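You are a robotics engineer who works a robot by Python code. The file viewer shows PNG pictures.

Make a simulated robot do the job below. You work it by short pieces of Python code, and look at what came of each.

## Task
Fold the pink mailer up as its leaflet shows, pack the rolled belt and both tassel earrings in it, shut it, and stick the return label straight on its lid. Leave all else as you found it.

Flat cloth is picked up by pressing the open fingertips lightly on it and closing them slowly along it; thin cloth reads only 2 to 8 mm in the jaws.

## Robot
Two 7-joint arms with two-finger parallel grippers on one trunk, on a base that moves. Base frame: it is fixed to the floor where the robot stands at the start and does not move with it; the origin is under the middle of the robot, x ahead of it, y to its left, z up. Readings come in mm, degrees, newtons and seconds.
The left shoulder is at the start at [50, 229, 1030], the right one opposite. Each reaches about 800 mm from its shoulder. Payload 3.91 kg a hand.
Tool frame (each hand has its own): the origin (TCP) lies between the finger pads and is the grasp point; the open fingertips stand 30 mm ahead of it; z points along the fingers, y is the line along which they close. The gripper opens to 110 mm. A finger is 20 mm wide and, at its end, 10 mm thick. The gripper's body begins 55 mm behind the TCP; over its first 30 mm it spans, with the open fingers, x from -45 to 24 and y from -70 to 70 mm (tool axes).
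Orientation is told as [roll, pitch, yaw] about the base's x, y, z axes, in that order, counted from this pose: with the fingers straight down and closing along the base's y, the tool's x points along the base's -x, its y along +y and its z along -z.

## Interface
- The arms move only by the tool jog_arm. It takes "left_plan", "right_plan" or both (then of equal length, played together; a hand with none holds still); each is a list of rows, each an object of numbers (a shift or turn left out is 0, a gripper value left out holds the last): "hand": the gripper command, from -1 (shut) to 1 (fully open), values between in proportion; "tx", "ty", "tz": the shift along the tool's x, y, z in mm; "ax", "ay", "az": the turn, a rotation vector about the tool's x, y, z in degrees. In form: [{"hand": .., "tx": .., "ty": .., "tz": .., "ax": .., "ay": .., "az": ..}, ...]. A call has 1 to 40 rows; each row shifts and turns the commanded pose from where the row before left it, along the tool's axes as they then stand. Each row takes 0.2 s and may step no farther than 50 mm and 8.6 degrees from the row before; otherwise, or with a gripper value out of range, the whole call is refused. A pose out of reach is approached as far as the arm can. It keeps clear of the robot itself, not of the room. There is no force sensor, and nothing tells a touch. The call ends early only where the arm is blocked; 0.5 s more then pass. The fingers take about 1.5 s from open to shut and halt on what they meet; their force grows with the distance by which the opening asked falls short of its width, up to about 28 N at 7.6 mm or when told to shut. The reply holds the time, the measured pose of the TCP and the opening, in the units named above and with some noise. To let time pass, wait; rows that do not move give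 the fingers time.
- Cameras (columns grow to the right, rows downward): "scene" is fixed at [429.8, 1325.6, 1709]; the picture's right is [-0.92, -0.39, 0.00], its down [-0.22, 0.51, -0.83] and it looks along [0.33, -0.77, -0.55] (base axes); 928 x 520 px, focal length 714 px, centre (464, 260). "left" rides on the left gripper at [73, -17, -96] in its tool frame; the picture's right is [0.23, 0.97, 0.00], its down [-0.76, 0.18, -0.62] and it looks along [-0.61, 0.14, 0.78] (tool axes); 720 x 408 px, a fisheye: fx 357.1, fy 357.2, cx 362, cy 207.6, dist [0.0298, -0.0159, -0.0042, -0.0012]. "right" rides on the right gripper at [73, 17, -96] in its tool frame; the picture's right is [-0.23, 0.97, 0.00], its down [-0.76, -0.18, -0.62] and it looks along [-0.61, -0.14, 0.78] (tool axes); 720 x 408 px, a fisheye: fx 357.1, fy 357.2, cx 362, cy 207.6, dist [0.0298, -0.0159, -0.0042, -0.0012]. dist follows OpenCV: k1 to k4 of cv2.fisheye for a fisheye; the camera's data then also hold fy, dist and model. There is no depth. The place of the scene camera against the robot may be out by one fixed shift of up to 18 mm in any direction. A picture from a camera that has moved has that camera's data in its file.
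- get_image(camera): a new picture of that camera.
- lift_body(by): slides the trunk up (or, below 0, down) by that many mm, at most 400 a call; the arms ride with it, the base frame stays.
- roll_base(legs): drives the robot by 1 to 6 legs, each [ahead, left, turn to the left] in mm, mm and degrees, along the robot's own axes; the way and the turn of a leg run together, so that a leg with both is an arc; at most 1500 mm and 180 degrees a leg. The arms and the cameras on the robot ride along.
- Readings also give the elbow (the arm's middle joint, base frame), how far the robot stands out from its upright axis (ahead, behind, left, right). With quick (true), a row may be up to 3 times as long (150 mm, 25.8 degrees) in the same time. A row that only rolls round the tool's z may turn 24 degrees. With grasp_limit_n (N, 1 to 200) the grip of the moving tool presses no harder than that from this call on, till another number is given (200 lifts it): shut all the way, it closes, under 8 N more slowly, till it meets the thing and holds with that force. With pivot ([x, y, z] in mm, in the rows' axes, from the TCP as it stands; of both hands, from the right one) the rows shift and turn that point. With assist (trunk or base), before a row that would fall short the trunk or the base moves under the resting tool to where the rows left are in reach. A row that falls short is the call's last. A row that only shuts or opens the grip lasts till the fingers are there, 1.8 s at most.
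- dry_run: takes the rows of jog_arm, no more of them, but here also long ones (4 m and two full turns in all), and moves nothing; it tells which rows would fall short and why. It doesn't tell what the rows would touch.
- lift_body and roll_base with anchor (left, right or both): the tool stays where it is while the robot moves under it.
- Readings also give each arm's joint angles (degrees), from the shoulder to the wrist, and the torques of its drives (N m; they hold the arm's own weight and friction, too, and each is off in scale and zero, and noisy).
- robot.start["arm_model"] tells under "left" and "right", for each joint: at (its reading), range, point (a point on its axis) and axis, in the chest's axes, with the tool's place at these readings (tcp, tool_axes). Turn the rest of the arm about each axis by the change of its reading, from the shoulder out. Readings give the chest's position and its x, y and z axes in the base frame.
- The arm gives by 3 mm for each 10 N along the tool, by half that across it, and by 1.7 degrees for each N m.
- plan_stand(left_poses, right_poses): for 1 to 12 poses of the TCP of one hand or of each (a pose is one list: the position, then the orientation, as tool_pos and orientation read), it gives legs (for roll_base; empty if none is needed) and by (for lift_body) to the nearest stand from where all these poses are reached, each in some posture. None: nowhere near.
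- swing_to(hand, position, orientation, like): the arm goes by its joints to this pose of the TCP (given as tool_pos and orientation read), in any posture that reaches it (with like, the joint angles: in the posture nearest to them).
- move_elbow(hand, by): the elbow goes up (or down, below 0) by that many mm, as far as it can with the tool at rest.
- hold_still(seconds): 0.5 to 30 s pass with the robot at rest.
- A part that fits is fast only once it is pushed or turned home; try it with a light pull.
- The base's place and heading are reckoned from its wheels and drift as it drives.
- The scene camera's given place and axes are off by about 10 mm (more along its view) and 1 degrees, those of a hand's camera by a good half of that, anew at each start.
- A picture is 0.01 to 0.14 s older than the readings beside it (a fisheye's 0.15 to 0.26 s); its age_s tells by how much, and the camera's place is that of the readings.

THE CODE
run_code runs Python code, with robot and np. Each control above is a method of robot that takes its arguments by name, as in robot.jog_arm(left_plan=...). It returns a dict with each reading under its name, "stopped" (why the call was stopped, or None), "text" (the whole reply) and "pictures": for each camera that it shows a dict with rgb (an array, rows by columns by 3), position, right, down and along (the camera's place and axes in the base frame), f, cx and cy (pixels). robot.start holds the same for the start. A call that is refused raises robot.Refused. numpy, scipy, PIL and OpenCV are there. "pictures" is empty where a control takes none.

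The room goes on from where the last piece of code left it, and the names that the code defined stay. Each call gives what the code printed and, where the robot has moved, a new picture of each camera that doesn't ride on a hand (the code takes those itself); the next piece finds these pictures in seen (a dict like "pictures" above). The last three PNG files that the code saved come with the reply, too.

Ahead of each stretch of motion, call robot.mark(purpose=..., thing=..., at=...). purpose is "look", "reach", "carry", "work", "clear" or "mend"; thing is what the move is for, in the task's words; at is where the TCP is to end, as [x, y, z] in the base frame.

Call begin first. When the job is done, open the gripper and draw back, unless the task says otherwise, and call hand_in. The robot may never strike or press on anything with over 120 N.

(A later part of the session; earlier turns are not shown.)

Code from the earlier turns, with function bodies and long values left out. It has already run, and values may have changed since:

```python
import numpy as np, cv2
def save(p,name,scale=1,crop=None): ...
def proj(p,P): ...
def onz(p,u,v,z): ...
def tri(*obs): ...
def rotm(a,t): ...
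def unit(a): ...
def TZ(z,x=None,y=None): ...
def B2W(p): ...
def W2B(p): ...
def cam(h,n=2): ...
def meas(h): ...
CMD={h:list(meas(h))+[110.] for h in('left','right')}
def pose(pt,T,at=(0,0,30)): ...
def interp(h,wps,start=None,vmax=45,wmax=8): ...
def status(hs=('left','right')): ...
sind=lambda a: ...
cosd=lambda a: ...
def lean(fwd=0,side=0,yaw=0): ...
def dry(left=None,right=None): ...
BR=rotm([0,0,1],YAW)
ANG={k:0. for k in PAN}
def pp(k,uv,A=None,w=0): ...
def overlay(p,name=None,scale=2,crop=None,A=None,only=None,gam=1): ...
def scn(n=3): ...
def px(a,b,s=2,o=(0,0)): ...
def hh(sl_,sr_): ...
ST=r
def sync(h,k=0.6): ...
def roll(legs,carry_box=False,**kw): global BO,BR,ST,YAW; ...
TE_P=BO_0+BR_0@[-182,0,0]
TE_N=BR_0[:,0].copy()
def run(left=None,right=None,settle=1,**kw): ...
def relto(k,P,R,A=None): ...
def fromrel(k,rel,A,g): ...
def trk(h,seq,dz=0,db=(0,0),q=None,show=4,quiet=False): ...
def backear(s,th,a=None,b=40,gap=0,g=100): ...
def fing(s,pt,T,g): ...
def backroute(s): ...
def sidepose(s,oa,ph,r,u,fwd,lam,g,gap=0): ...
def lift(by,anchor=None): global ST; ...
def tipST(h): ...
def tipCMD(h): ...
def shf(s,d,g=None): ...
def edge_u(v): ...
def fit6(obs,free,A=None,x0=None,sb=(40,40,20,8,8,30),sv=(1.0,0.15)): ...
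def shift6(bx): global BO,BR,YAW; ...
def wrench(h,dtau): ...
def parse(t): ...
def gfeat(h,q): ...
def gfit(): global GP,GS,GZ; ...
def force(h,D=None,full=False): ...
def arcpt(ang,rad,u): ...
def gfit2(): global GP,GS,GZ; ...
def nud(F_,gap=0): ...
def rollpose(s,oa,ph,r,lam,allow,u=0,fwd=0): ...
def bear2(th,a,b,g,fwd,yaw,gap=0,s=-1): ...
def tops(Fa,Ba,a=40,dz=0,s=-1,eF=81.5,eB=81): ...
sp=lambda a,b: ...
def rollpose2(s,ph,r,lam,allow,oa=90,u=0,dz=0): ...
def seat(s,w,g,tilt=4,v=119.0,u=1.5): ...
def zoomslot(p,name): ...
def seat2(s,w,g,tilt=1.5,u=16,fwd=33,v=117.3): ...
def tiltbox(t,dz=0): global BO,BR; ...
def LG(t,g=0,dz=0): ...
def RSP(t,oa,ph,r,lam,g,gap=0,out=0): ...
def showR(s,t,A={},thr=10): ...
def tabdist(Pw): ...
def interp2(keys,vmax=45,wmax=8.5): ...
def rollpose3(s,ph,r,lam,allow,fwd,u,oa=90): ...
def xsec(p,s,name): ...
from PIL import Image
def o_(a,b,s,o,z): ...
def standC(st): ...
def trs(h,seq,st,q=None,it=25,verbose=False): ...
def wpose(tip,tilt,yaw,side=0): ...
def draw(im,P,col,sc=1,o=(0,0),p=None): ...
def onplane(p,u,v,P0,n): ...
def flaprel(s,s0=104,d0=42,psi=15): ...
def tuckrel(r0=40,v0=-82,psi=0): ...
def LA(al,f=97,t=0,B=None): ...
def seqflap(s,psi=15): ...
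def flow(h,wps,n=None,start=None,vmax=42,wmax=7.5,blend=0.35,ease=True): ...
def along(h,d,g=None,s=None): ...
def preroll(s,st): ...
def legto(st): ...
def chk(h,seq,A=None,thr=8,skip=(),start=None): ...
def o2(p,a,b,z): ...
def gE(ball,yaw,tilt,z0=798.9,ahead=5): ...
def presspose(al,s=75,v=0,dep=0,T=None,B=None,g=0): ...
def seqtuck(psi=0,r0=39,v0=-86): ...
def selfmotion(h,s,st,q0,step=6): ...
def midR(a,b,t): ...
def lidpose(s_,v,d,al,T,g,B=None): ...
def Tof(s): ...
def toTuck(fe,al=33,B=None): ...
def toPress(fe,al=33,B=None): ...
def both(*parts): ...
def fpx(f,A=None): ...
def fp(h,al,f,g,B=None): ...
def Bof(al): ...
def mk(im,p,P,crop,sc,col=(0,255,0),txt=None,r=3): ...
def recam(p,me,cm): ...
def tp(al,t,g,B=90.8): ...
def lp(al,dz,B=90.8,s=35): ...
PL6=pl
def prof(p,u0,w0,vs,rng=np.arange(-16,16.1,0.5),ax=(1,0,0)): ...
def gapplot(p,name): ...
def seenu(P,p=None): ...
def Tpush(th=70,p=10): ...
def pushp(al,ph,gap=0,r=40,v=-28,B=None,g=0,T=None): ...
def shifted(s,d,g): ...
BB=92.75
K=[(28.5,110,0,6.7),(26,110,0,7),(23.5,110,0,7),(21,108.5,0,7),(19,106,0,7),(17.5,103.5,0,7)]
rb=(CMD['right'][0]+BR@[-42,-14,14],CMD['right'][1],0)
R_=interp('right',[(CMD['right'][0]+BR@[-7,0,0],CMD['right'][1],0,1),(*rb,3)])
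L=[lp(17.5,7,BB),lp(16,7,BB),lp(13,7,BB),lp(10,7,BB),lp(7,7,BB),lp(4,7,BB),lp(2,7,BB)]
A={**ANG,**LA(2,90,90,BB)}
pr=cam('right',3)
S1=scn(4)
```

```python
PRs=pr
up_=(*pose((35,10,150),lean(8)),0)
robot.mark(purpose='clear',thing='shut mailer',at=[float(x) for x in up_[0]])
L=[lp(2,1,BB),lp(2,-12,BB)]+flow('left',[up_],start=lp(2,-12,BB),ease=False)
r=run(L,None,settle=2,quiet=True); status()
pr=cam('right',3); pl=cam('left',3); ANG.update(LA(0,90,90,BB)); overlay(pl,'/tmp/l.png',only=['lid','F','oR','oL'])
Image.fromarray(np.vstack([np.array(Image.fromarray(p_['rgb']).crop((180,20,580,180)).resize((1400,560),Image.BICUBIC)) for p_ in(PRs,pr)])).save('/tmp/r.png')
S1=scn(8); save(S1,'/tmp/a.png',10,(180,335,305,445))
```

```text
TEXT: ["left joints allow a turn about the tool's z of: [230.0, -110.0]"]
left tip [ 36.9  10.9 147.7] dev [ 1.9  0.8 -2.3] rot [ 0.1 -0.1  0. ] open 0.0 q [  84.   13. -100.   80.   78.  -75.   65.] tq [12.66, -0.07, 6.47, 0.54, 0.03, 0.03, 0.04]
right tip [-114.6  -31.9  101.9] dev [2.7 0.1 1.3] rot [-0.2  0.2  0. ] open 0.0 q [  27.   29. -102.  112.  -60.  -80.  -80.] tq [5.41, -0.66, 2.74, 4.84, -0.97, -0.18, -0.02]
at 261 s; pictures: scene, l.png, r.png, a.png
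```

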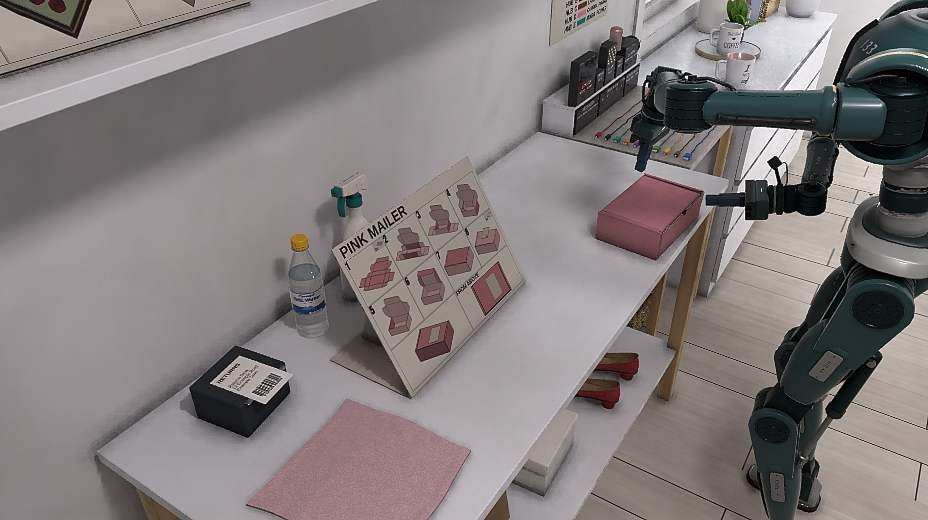

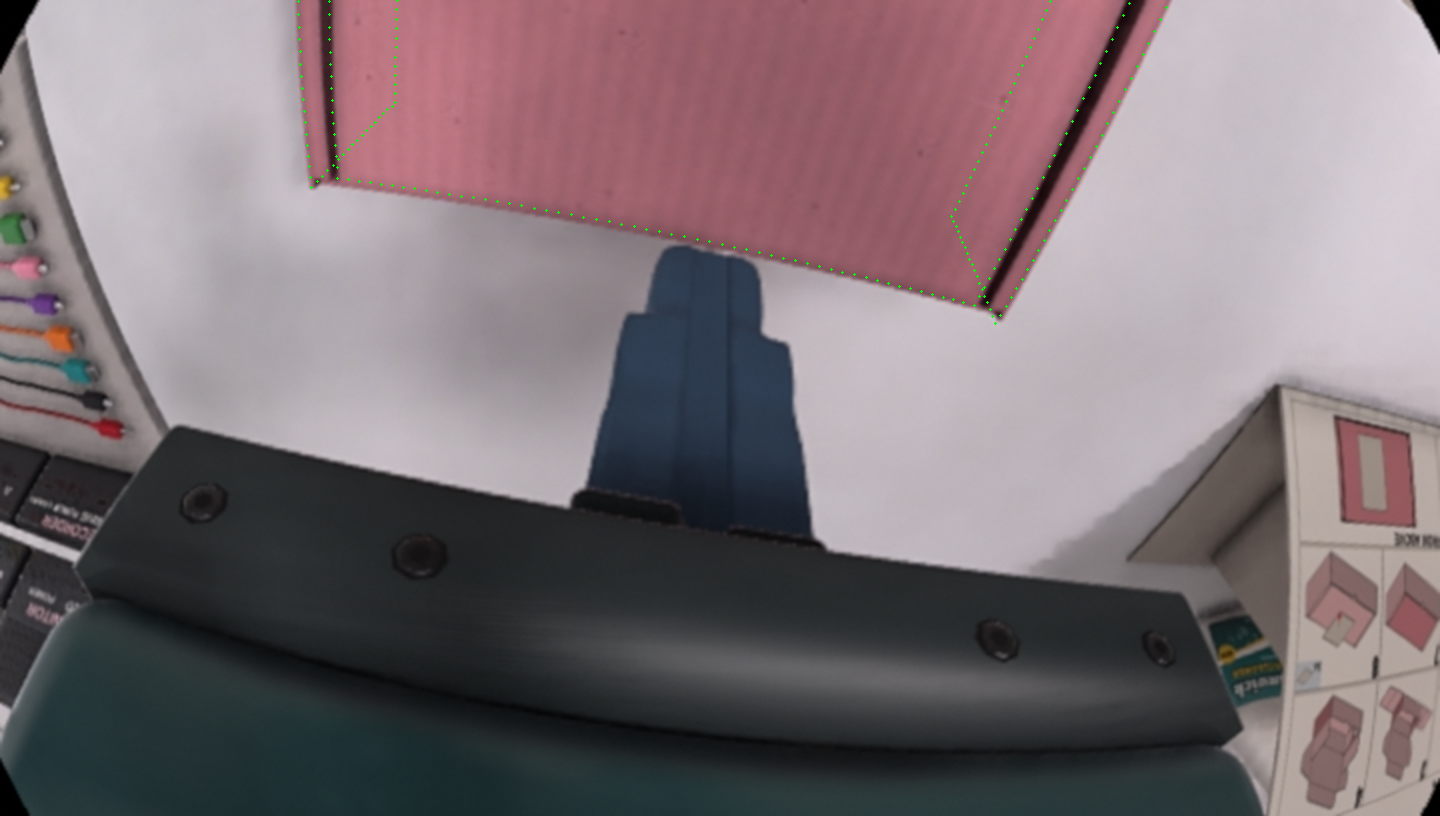

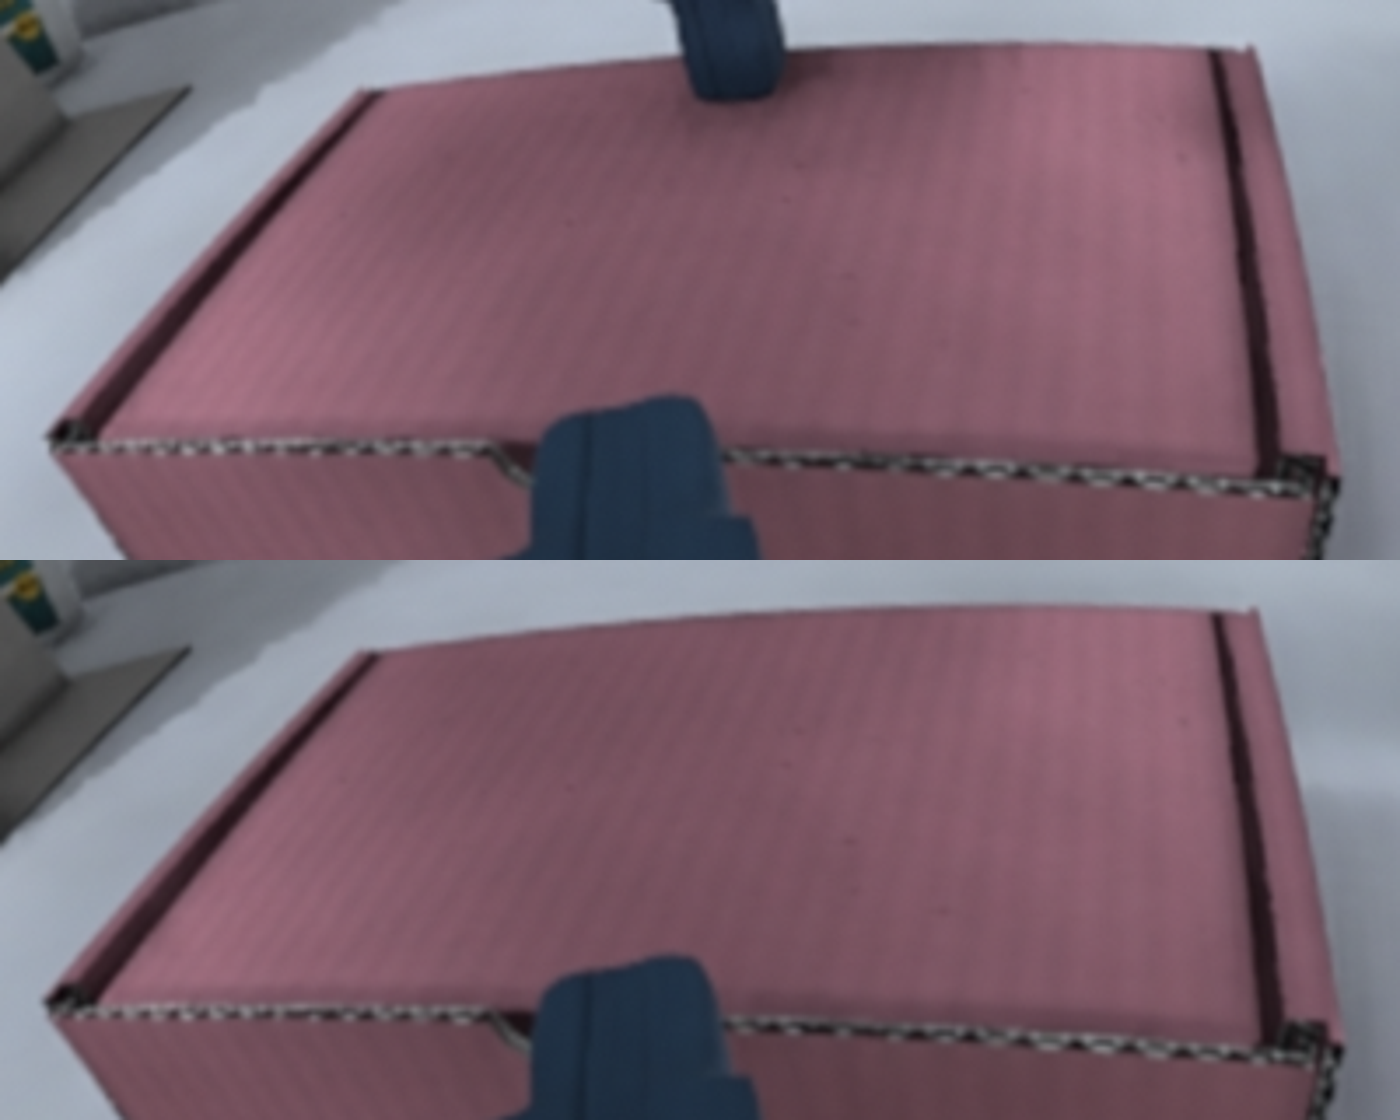

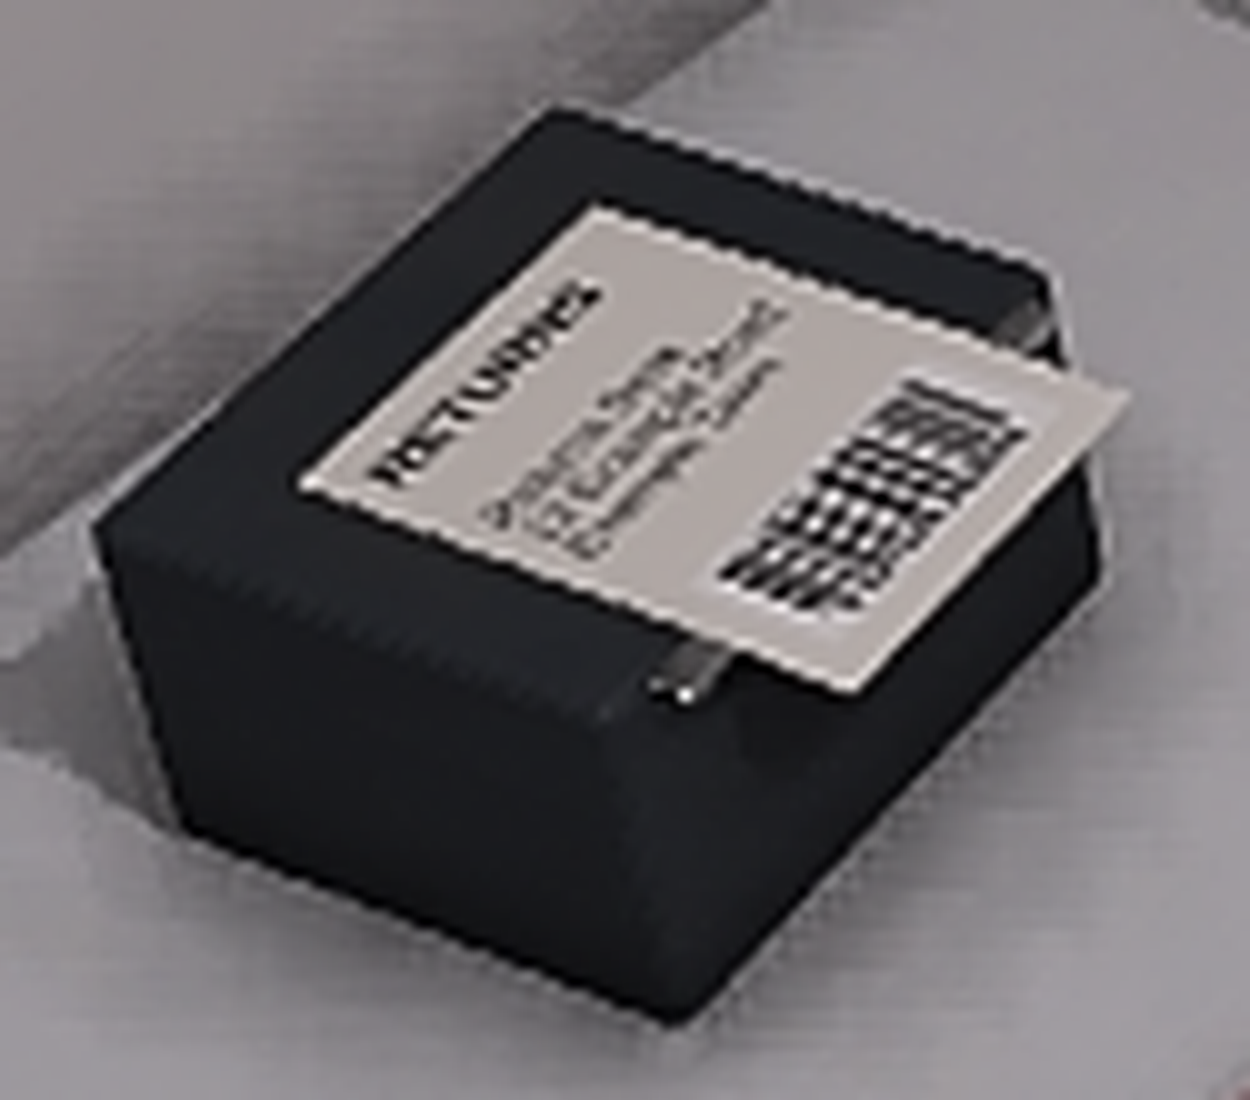

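```python
o=(180,335); P_=lambda a,b: px(a,b,10,o)
bot=[onz(S1,*P_(a,b),798.4) for a,b in((187,835),(675,1028),(1103,578))]; print('bottom',bot,np.linalg.norm(bot[0]-bot[1]),np.linalg.norm(bot[2]-bot[1]))
for z in (862,866,870,874,878):
    top=[onz(S1,*P_(a,b),z) for a,b in((92,528),(612,715),(1048,275),(552,103))]
    lab=[onz(S1,*P_(a,b),z+1.5) for a,b in((296,485),(848,697),(1133,395),(594,205))]
    print(z,'top',[t[:2] for t in top]); print('   label',[t[:2] for t in lab],[round(np.linalg.norm(lab[i]-lab[i-1]),1) for i in range(4)])
print('bar',[onz(S1,*P_(a,b),870) for a,b in((672,692),(1040,320))])
# leaflet, rectified
A_=np.array([870.9,505.3,798.4]); B_=np.array([795.5,101.3,798.4]); C_=np.array([1016.1,478.2,1059.]); ex=unit(B_-A_); ey=unit(C_-A_-ex*((C_-A_)@ex))
def rect(p,x0,x1,y0,y1,s):
    X,Y=np.meshgrid(np.arange(x0,x1,1/s),np.arange(y1,y0,-1/s)); q=proj(p,A_+X[...,None]*ex+Y[...,None]*ey).astype(np.float32); return cv2.remap(p['rgb'],q[...,0],q[...,1],cv2.INTER_CUBIC)
Image.fromarray(rect(S1,-5,420,-5,305,3.4)).save('/tmp/a.png')
Image.fromarray(np.hstack([rect(p_,200,420,0,280,3.3) for p_ in(pr,PL6)])).save('/tmp/b.png')
```

```text
bottom [array([1188.6,  691.2,  798.4]), array([1084.1,  695.5,  798.4]), array([1077.8,  579.3,  798.4])] 104.59937884040734 116.34374235772952
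862 top [array([1196.7,  684.9]), array([1088.8,  687.6]), array([1083.8,  571.4]), array([1193.3,  566.3])]
   label [array([1170.3,  664.8]), array([1054.5,  670.9]), array([1051.7,  593. ]), array([1167.7,  587.5])] [np.float64(77.3), np.float64(116.0), np.float64(78.0), np.float64(116.2)]
866 top [array([1193.1,  687.9]), array([1085.7,  690.6]), array([1080.7,  575. ]), array([1189.7,  569.9])]
   label [array([1166.8,  667.9]), array([1051.5,  674. ]), array([1048.8,  596.4]), array([1164.2,  591. ])] [np.float64(76.9), np.float64(115.5), np.float64(77.6), np.float64(115.6)]
870 top [array([1189.4,  690.9]), array([1082.6,  693.6]), array([1077.6,  578.5]), array([1186.1,  573.5])]
   label [array([1163.3,  671. ]), array([1048.6,  677. ]), array([1045.8,  599.8]), array([1160.7,  594.4])] [np.float64(76.6), np.float64(114.9), np.float64(77.3), np.float64(115.1)]
874 top [array([1185.8,  693.9]), array([1079.5,  696.6]), array([1074.5,  582. ]), array([1182.4,  577. ])]
   label [array([1159.8,  674.1]), array([1045.6,  680.1]), array([1042.9,  603.3]), array([1157.2,  597.9])] [np.float64(76.2), np.float64(114.4), np.float64(76.9), np.float64(114.5)]
878 top [array([1182.2,  696.9]), array([1076.4,  699.5]), array([1071.4,  585.6]), array([1178.8,  580.6])]
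   label [array([1156.3,  677.2]), array([1042.6,  683.2]), array([1039.9,  606.7]), array([1153.7,  601.4])] [np.float64(75.8), np.float64(113.8), np.float64(76.5), np.float64(114.0)]
bar [array([1076.8,  685.7,  870. ]), array([1072.3,  588.7,  870. ])]
at 261 s; pictures: a.png, b.png
```

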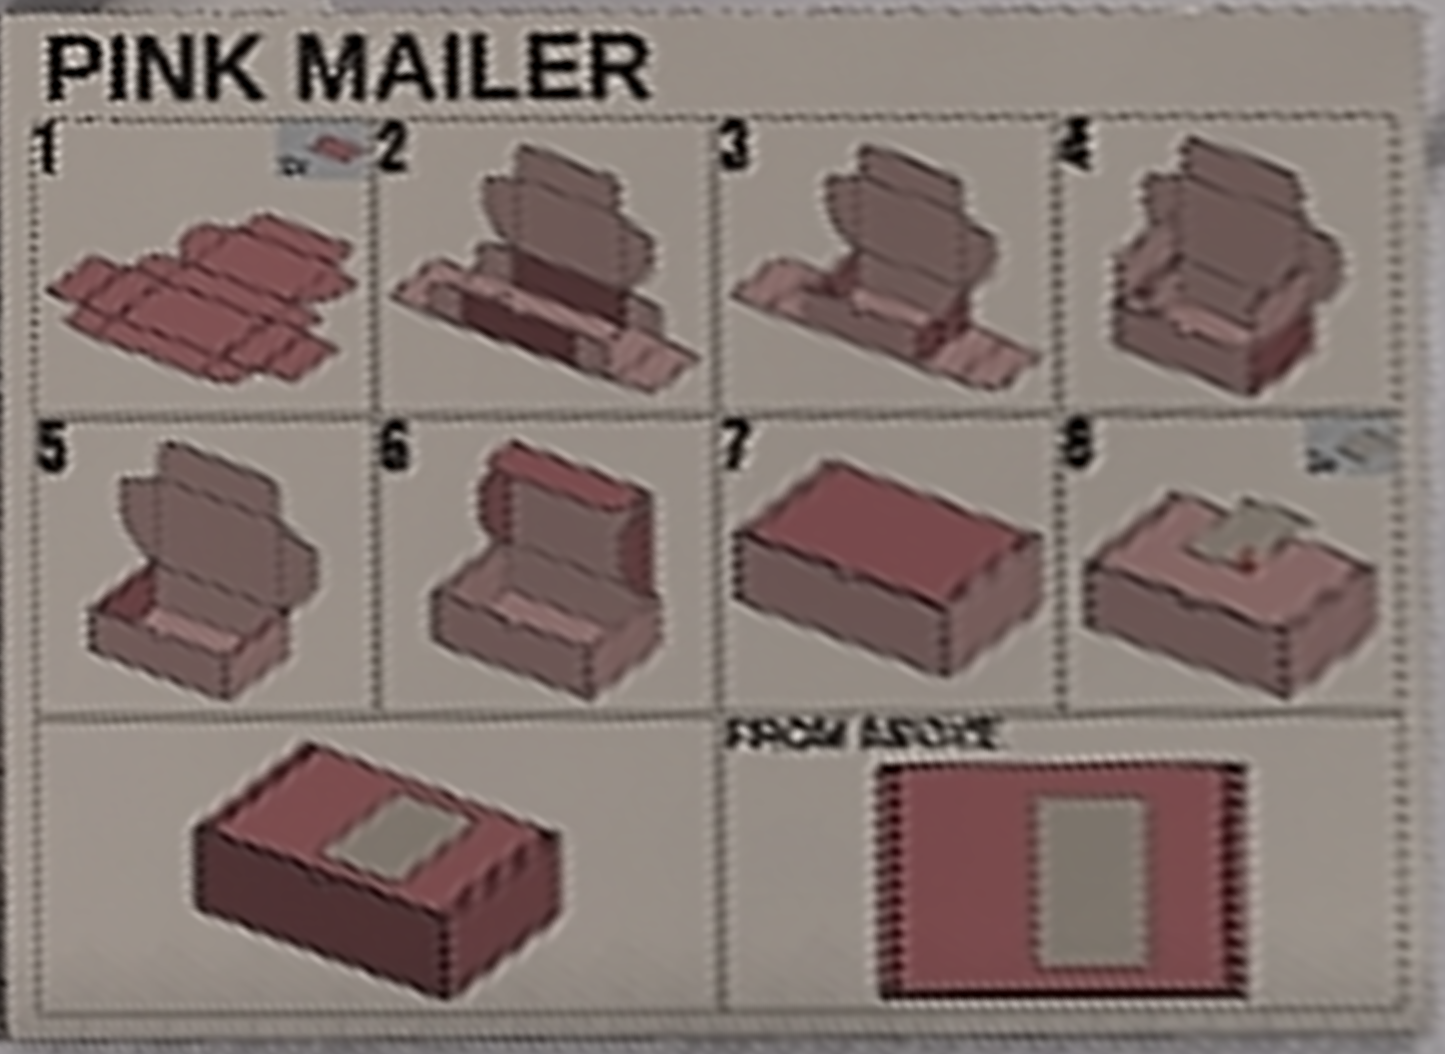

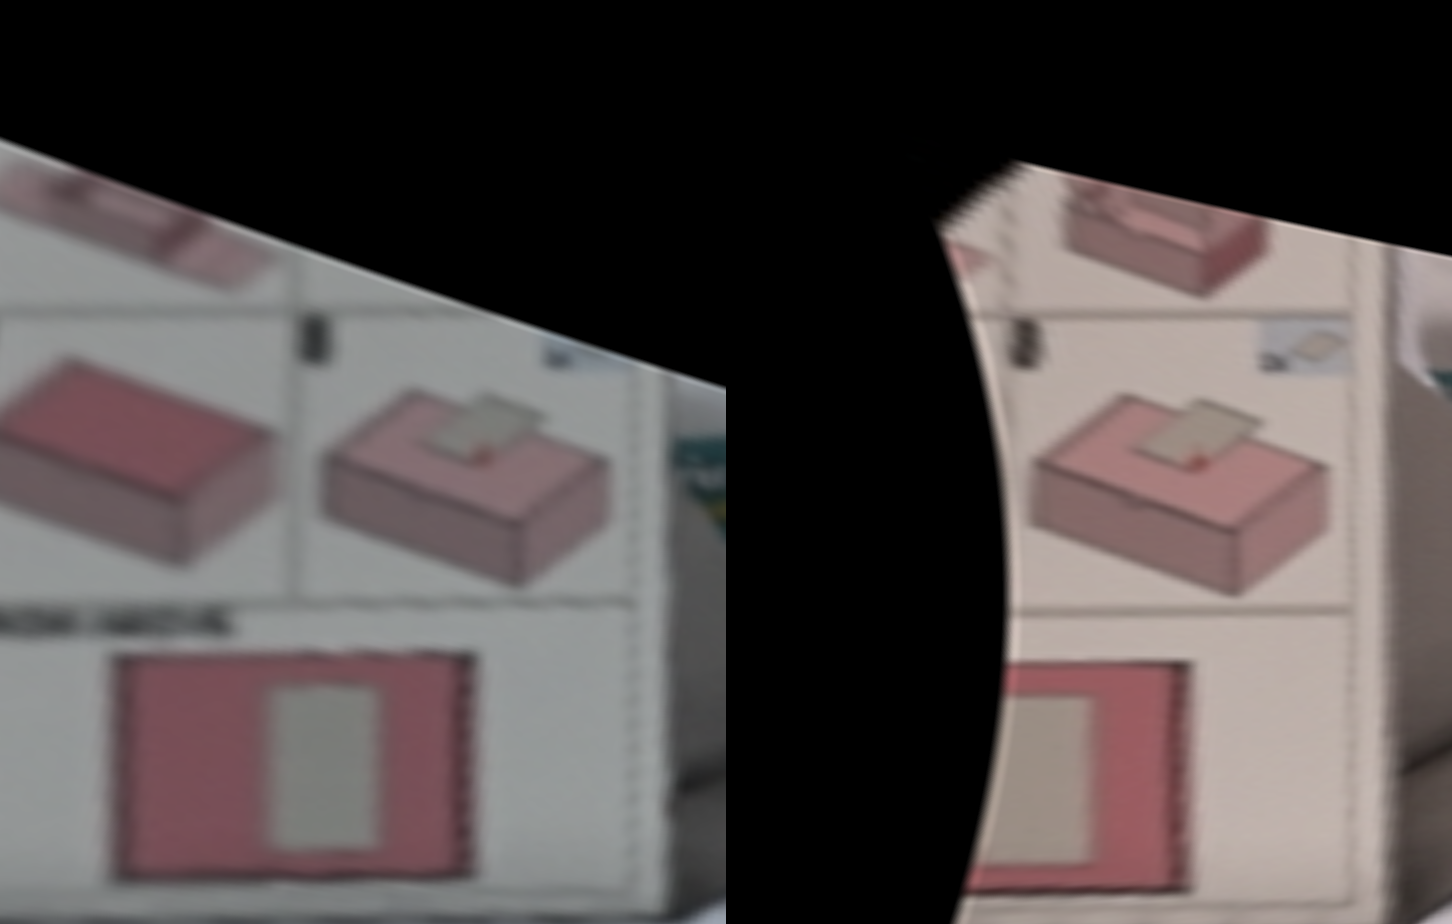

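```python
LY=-2.8; LF=np.array([1047.2,638.4,871.5]); LD=np.array([cosd(LY),sind(LY),0.])
def Rlab(p,yaw=None):
    y=LY if yaw is None else yaw; return rotm([0,0,1],y)@TZ([cosd(p),0,-sind(p)],x=[0,1,0])
def labp(d,dz=0,p=6,g=18,dy=0):
    R=Rlab(p); return (LF+LD*d+[0,dy,dz]-R[:,2]*30,R,g)
edge=lambda x,y:-(np.array([x,y,800.])-TE_P)@TE_N
for st in [(300,330,-10.7,1262),(308,370,-10.7,1262),(296,330,-16,1262),(315,410,-10.7,1262)]:
    print(st,round(edge(*st[:2])))
    for q0 in ([60,32,-124,113,-29,-89,34.],[30,40,-60,100,-40,-50,34.]):
        e,m,Q=trs('left',[labp(d,dz,p) for d,dz,p in((-235,30,12),(-150,20,8),(-50,0,6),(17,0,6),(20,40,25))],st,np.array(q0)); print('  ',e,m,Q[0].round(),Q[3].round(),Q[4].round())
STL=(308,370,-10.7,1262); pre0=preroll(labp(-235,32,14,18),STL); print(W2B(pre0[0]),legto(STL))
L=flow('left',[pre0]); print(len(L)); chk('left',L,thr=20); print(trk('left',L,quiet=True),min(hh(a,CMD['right']) for a in L)); dry(L)
```

```text
(300, 330, -10.7, 1262) 295
   0.0 34 [ -0.  72. -54. 107. -61. -53.  42.] [ 44.  35. -73.  36. -89. -31.  79.] [ 52.  48. -75.  59.  -7. -17.   0.]
   0.0 34 [ -2.  72. -52. 107. -61. -52.  42.] [ 44.  35. -73.  36. -89. -31.  79.] [ 52.  48. -75.  59.  -7. -17.   0.]
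(308, 370, -10.7, 1262) 295
   0.0 33 [ -1.  67. -53. 111. -58. -55.  33.] [ 40.  34. -64.  44. -84. -30.  64.] [ 47.  46. -66.  64.  -5. -23.  -9.]
   0.0 33 [ -3.  67. -51. 111. -59. -54.  33.] [ 40.  34. -64.  44. -84. -30.  64.] [ 47.  46. -66.  64.  -5. -23.  -9.]
(296, 330, -16, 1262) 299
   0.0 35 [ -4.  78. -57. 109. -60. -61.  49.] [ 38.  43. -66.  43. -86. -32.  74.] [ 46.  56. -68.  64. -10. -18.   3.]
   0.0 35 [ -5.  78. -56. 109. -61. -60.  48.] [ 38.  43. -66.  43. -86. -32.  74.] [ 46.  56. -68.  64. -10. -18.   3.]
(315, 410, -10.7, 1262) 296
   0.0 31 [ -2.  61. -51. 113. -57. -57.  24.] [ 37.  31. -58.  48. -79. -30.  51.] [ 44.  42. -59.  68.  -5. -29. -14.]
   0.0 31 [ -4.  60. -49. 113. -57. -56.  24.] [ 37.  31. -58.  48. -79. -30.  51.] [ 44.  42. -59.  68.  -5. -29. -14.]
[-94.4 352.3 110.4] [91.65549059374963, 544.6063828478508, -0.8999999999999986]
15
((0, 19), array([ -5.1,  66.2, -47.2, 111.3, -56.3, -52.5,  30.2])) 107
every row is in reach
at 261 s; pictures: scene
```

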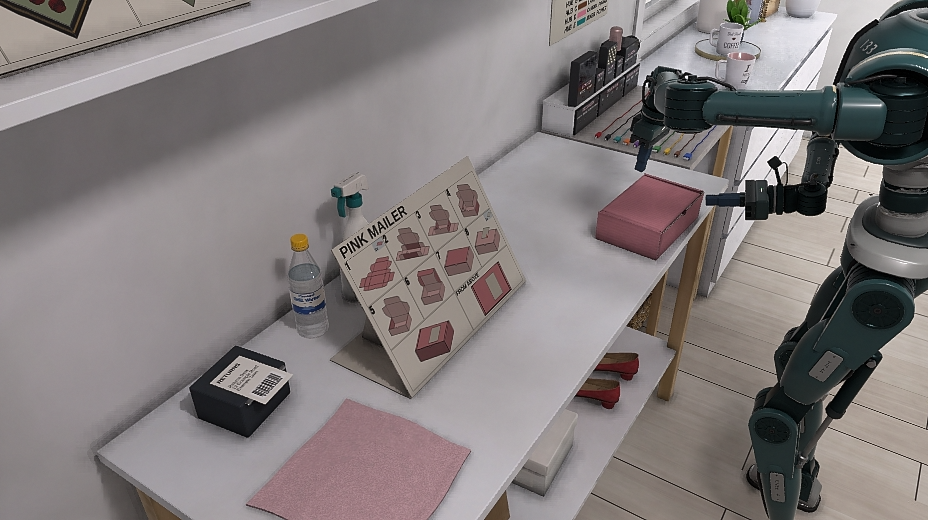

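```python
STB=list(ST['robot x, y, heading'])
robot.mark(purpose='reach',thing='return label on its dispenser',at=[float(x) for x in labp(17)[0]])
r=run(L,None,settle=0,quiet=True)
if not r['stopped']:
    r=roll([legto(STL)]); print(r['time_s'],r['chest position'])
    sync('left',1); sync('right',1)
    pl=cam('left',3); PLa=pl; save(pl,'/tmp/l.png',2)
```

```text
TEXT: ["left joints allow a turn about the tool's z of: [220.0, -130.0]"]
None [ 120.9 -149.6   -9.8] [304.5 362.7 -10.7]
left tip [-13.7 899.4 102.1] dev [ 1.3  4.3 -1. ] rot [0.  0.1 0.6] open 17.7 q [  58.   69. -123.  111.  -48.  -72.   47.] tq [4.66, 4.92, 3.97, 2.76, -0.42, -0.73, 0.02]
right tip [-66.1 510.7 101.9] dev [6.3 5.7 1.2] rot [-0.3  0.2  0.6] open 0.0 q [  27.   29. -102.  111.  -60.  -80.  -80.] tq [5.73, -0.03, 2.77, 5.12, -0.98, -0.14, -0.01]
269.8 [309.4, 363.5, 1268.5]
at 270 s; pictures: scene, l.png
```

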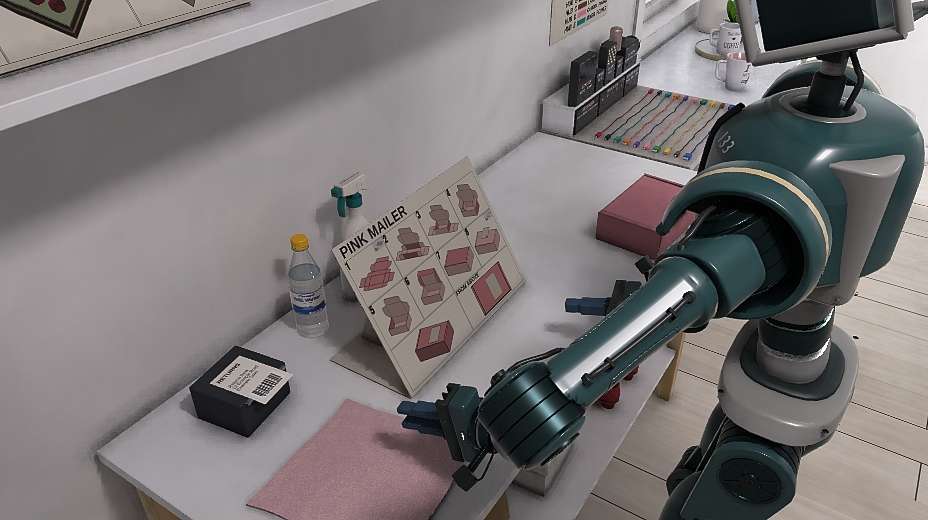

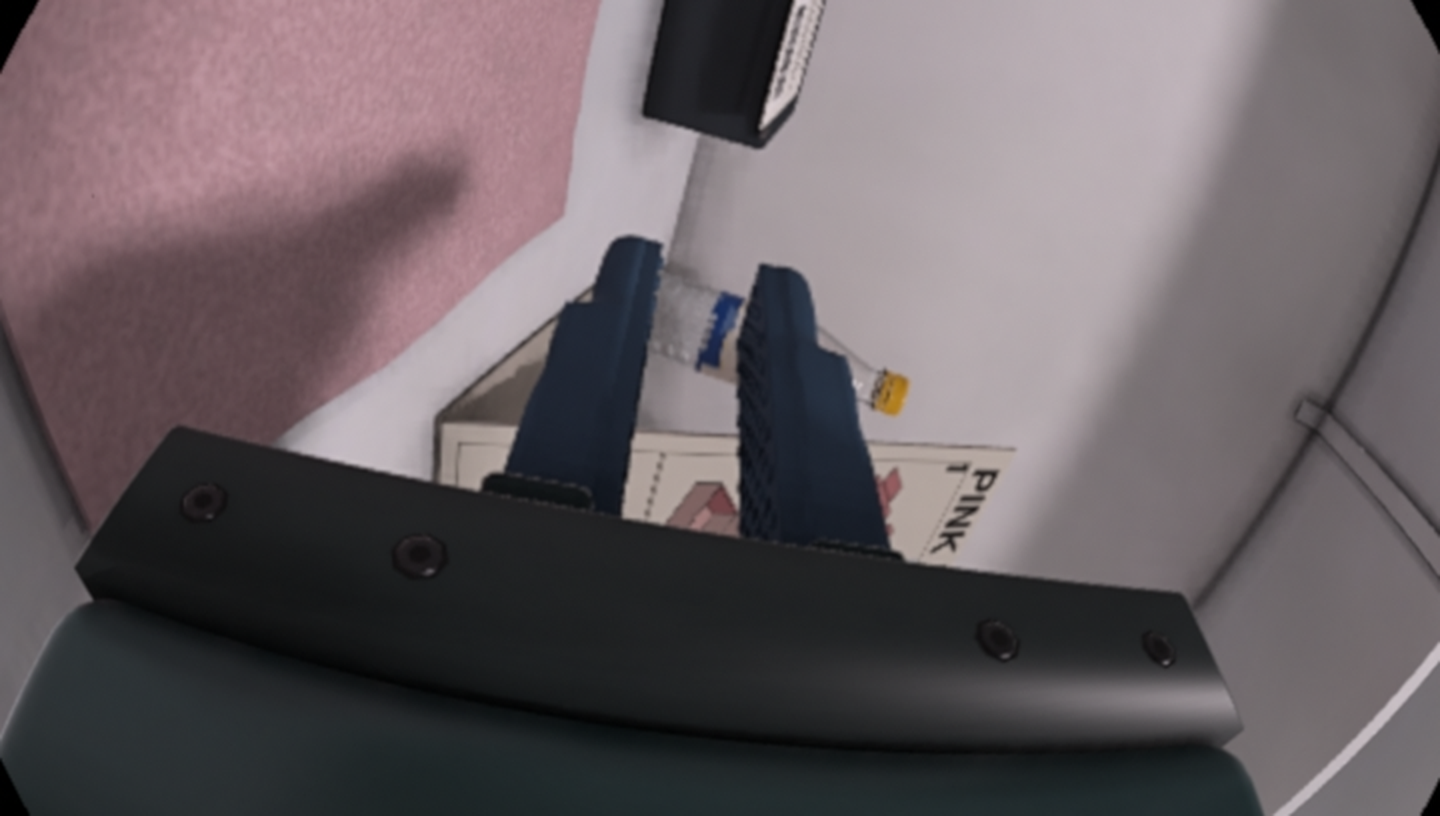

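```python
S2=scn(3); print(tri((pl,*px(760,130)),(S1,*P_(1133,395))),tri((pl,*px(643,116)),(S1,*P_(1103,578))))
L=flow('left',[labp(-35,3,7,18)]); print(len(L))
if dry(L):
    r=run(L,None,settle=2,quiet=True); status(['left']); print(B2W(tipST('left')))
    pl=cam('left',4); PLb=pl; save(pl,'/tmp/l.png',2); S2=scn(6); save(S2,'/tmp/a.png',7,(180,330,380,470))
```

```text
(array([1041.6,  609.4,  875.6]), [4.7, 4.7]) (array([1072.5,  589.4,  803.7]), [4.5, 4.5])
6
every row is in reach
TEXT: ["left joints allow a turn about the tool's z of: [250.0, -110.0]"]
left tip [182.8 943.9  72. ] dev [ 0.8 -1.1 -2.2] rot [-0.2 -0.2 -0. ] open 17.7 q [  59.   44. -116.   62.  -49.  -52.   66.] tq [10.9, 4.96, 4.54, -0.01, -0.05, -0.88, -0.02]
[1010.4  638.1  873.4]
at 272 s; pictures: scene, l.png, a.png
```

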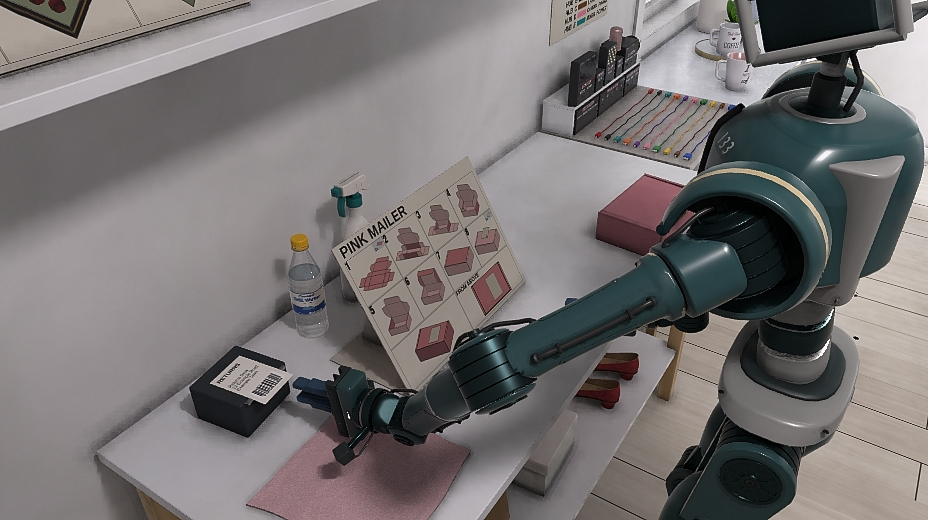

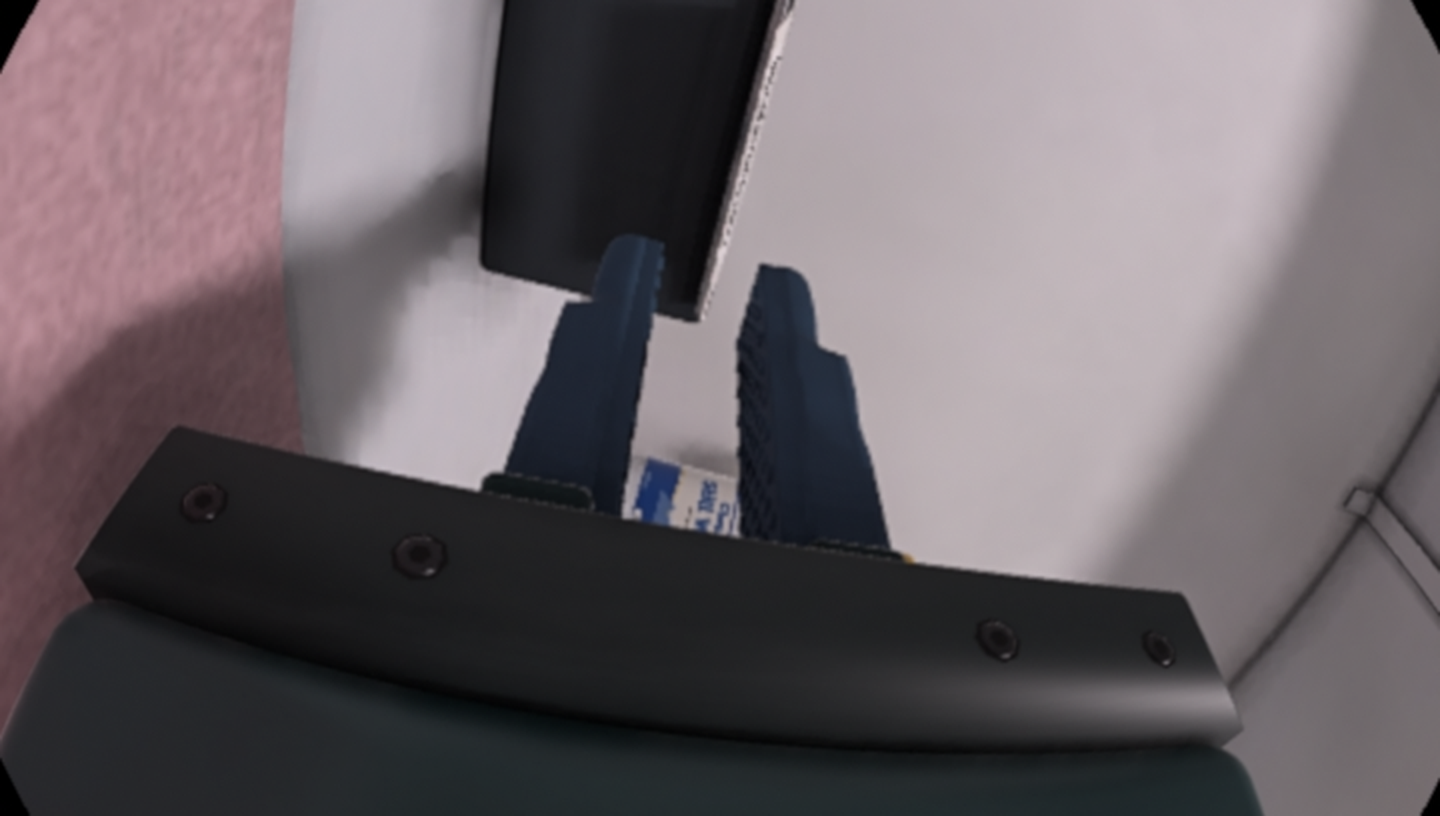

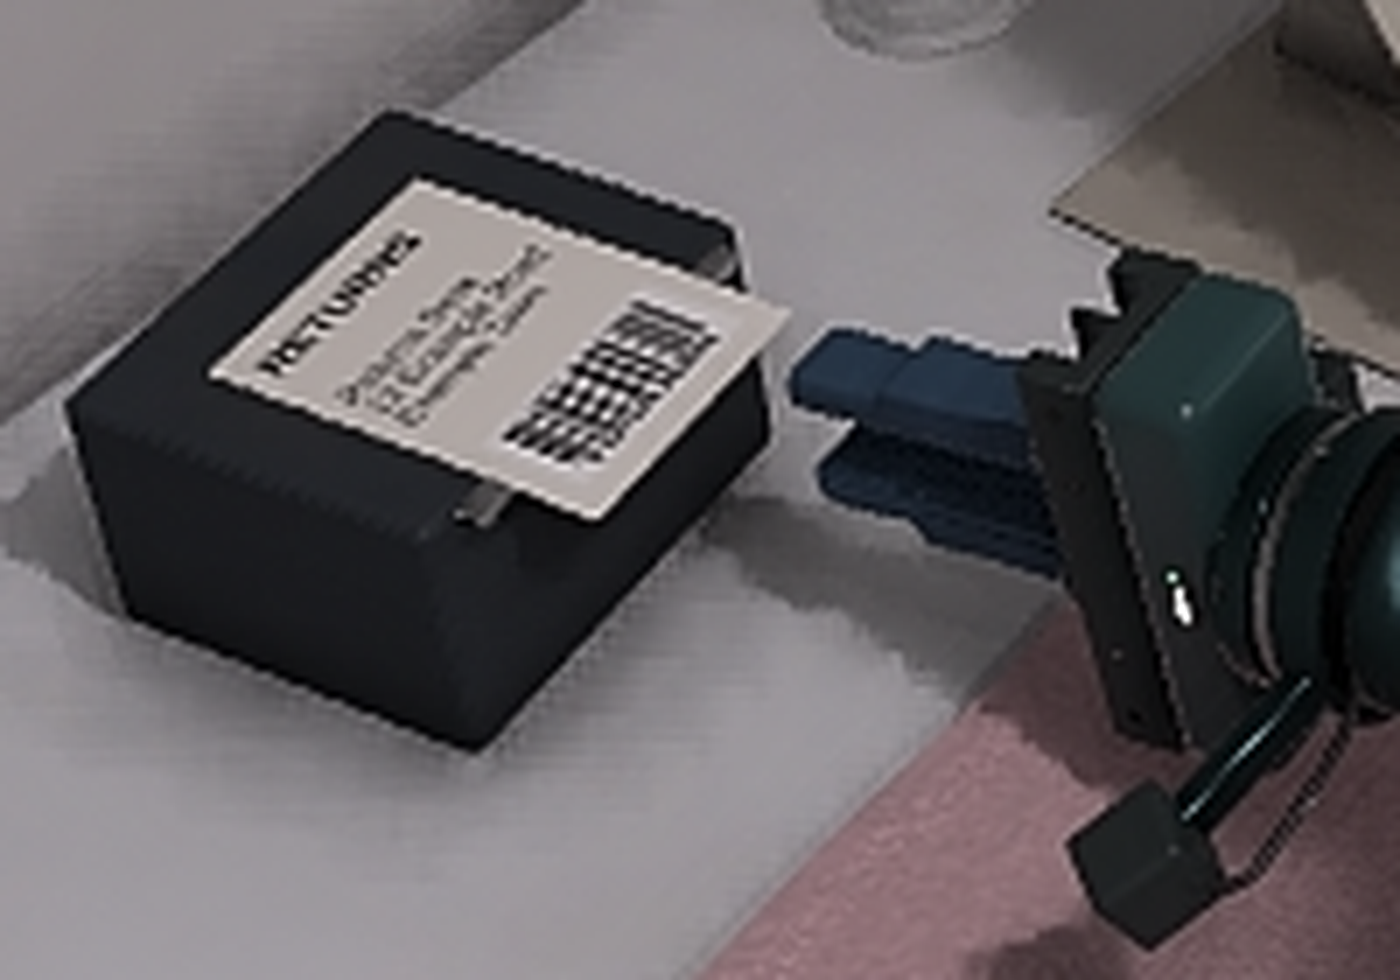

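```python
me=meas('left'); plc=recam(pl,me,tuple(CMD['left'])); print(me[0]-CMD['left'][0])
crop=(320,0,420,175); sc=7
im=np.array(Image.fromarray((255*(pl['rgb']/255.)**0.6).astype(np.uint8)).crop(crop).resize((100*sc,175*sc),Image.BICUBIC))
LS=np.array([-sind(LY),cosd(LY),0])
for nm,P in(('FL',LF+LS*38.3),('FR',LF-LS*38.3),('BR',LF-LS*38.3+LD*114.5),('BL',LF+LS*38.3+LD*114.5)): mk(im,plc,W2B(P),crop,sc,txt=nm)
crop2=(255,355,345,425); sc2=10
im2=np.array(Image.fromarray((255*(S2['rgb']/255.)**0.7).astype(np.uint8)).crop(crop2).resize((900,700),Image.BICUBIC))
P,R=CMD['left'][:2]
for x in(-10,10):
    for y in(8.85,18.85,-8.85,-18.85): mk(im2,S2,W2B(P+R@[x,y,30]),crop2,sc2,r=2)
    for y in (18.85,23.85): mk(im2,S2,W2B(P+R@[x,y,0]),crop2,sc2,(255,255,0),r=2)
Image.fromarray(np.hstack([im,np.vstack([im2,np.zeros((525,900,3),np.uint8)])])).save('/tmp/a.png')
```

```text
[ 0.5 -1.3 -2.2]
at 272 s; pictures: a.png
```

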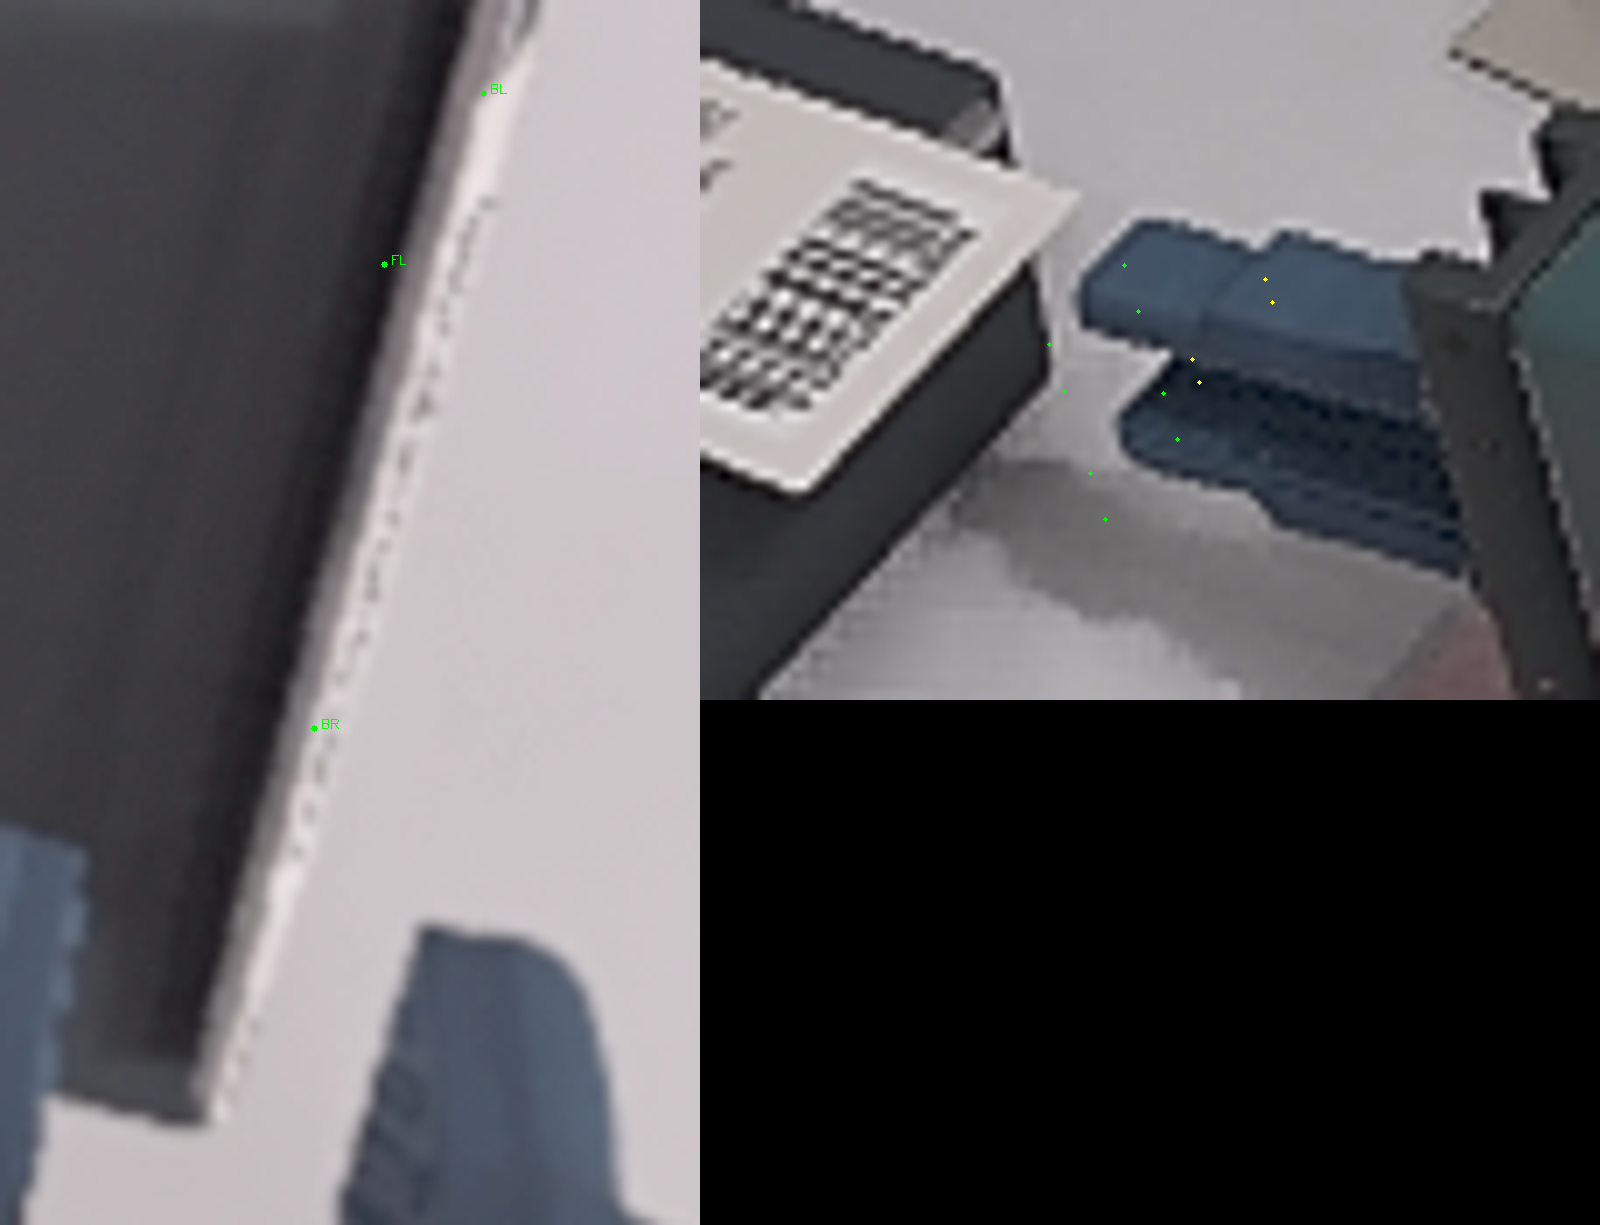

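```python
tipW=CMD['left'][0]+CMD['left'][1][:,2]*20; dist=(tipW-S2['position'])@S2['along']
S2c=dict(S2); S2c['position']=np.array(S2['position'])-(2.6*np.array(S2['right'])-5.8*np.array(S2['down']))*dist/S2['f']
print(proj(S2c,tipW)-proj(S2,tipW))
X,e=tri((plc,*px(213,1118,7,(320,0))),(S2c,*P_(1133,395))); print('FR',X,e)
# height of the front edge from the edge-on view
for z in (872,873,874,875):
    C4=np.array([onz(S2c,*P_(a,b),z) for a,b in((296,485),(848,697),(1133,395),(594,205))])
    q=(proj(plc,np.array([C4[1],(C4[1]+C4[2])/2,C4[2],C4[3],C4[0]]))+0.5-[320,0])*7; print(z,C4[:,:2].round(1).tolist(),q.round().tolist())
print('bar',[onz(S2c,*P_(a,b),871) for a,b in((672,692),(1040,320))],'front foot',onz(plc,*px(482,265),798.4+1),onz(plc,*px(503,0),798.4+1))
```

```text
[ 2.6 -5.8]
FR [1039.5  616.1  874.9] [0.2, 0.2]
872 [[1157.9, 683.9], [1044.2, 689.9], [1041.5, 613.5], [1155.3, 608.1]] [[437.0, 82.0], [291.0, 645.0], [173.0, 1125.0], [342.0, 640.0], [517.0, -12.0]]
873 [[1157.0, 684.7], [1043.5, 690.7], [1040.8, 614.3], [1154.4, 609.0]] [[455.0, 77.0], [307.0, 642.0], [187.0, 1124.0], [351.0, 638.0], [528.0, -16.0]]
874 [[1156.1, 685.4], [1042.8, 691.4], [1040.1, 615.2], [1153.6, 609.9]] [[474.0, 71.0], [324.0, 639.0], [201.0, 1124.0], [361.0, 636.0], [539.0, -19.0]]
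875 [[1155.2, 686.2], [1042.0, 692.2], [1039.3, 616.0], [1152.7, 610.7]] [[492.0, 65.0], [340.0, 635.0], [215.0, 1123.0], [371.0, 634.0], [550.0, -23.0]]
bar [array([1071.8,  698.8,  871. ]), array([1067.4,  602.9,  871. ])] front foot [1078.6  590.2  799.4] [1078.9  676.6  799.4]
at 272 s; pictures: none, as the robot has not moved
```

```python
LY=-2.5; LF=np.array([1041.3,653.5,874.0]); LD=np.array([cosd(LY),sind(LY),0.]); LS=np.array([-sind(LY),cosd(LY),0])
robot.mark(purpose='reach',thing='return label on its dispenser',at=[float(x) for x in labp(18)[0]])
L=flow('left',[labp(-10,0,5.5,16),labp(18,-0.3,5,16)],vmax=18,blend=0.25); print(len(L))
r=run(L,None,settle=2,quiet=True); status(['left']); F0L=force('left'); print(F0L)
pl=cam('left',3); save(pl,'/tmp/l.png',4,(250,0,470,260)); S3=scn(4); save(S3,'/tmp/a.png',8,(180,330,340,450))
```

```text
4
TEXT: ["left joints allow a turn about the tool's z of: [260.0, -100.0]"]
left tip [223.6 967.3  73.5] dev [-0.6 -2.   0.3] rot [ 0.   0.2 -0.1] open 15.9 q [  57.   36. -115.   43.  -55.  -46.   76.] tq [11.87, 4.93, 3.54, -0.99, 0.06, -1.0, -0.02]
(array([-0.5,  0.5,  2.6]), array([-0.1,  0.5, -0.1]))
at 273 s; pictures: scene, l.png, a.png
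```

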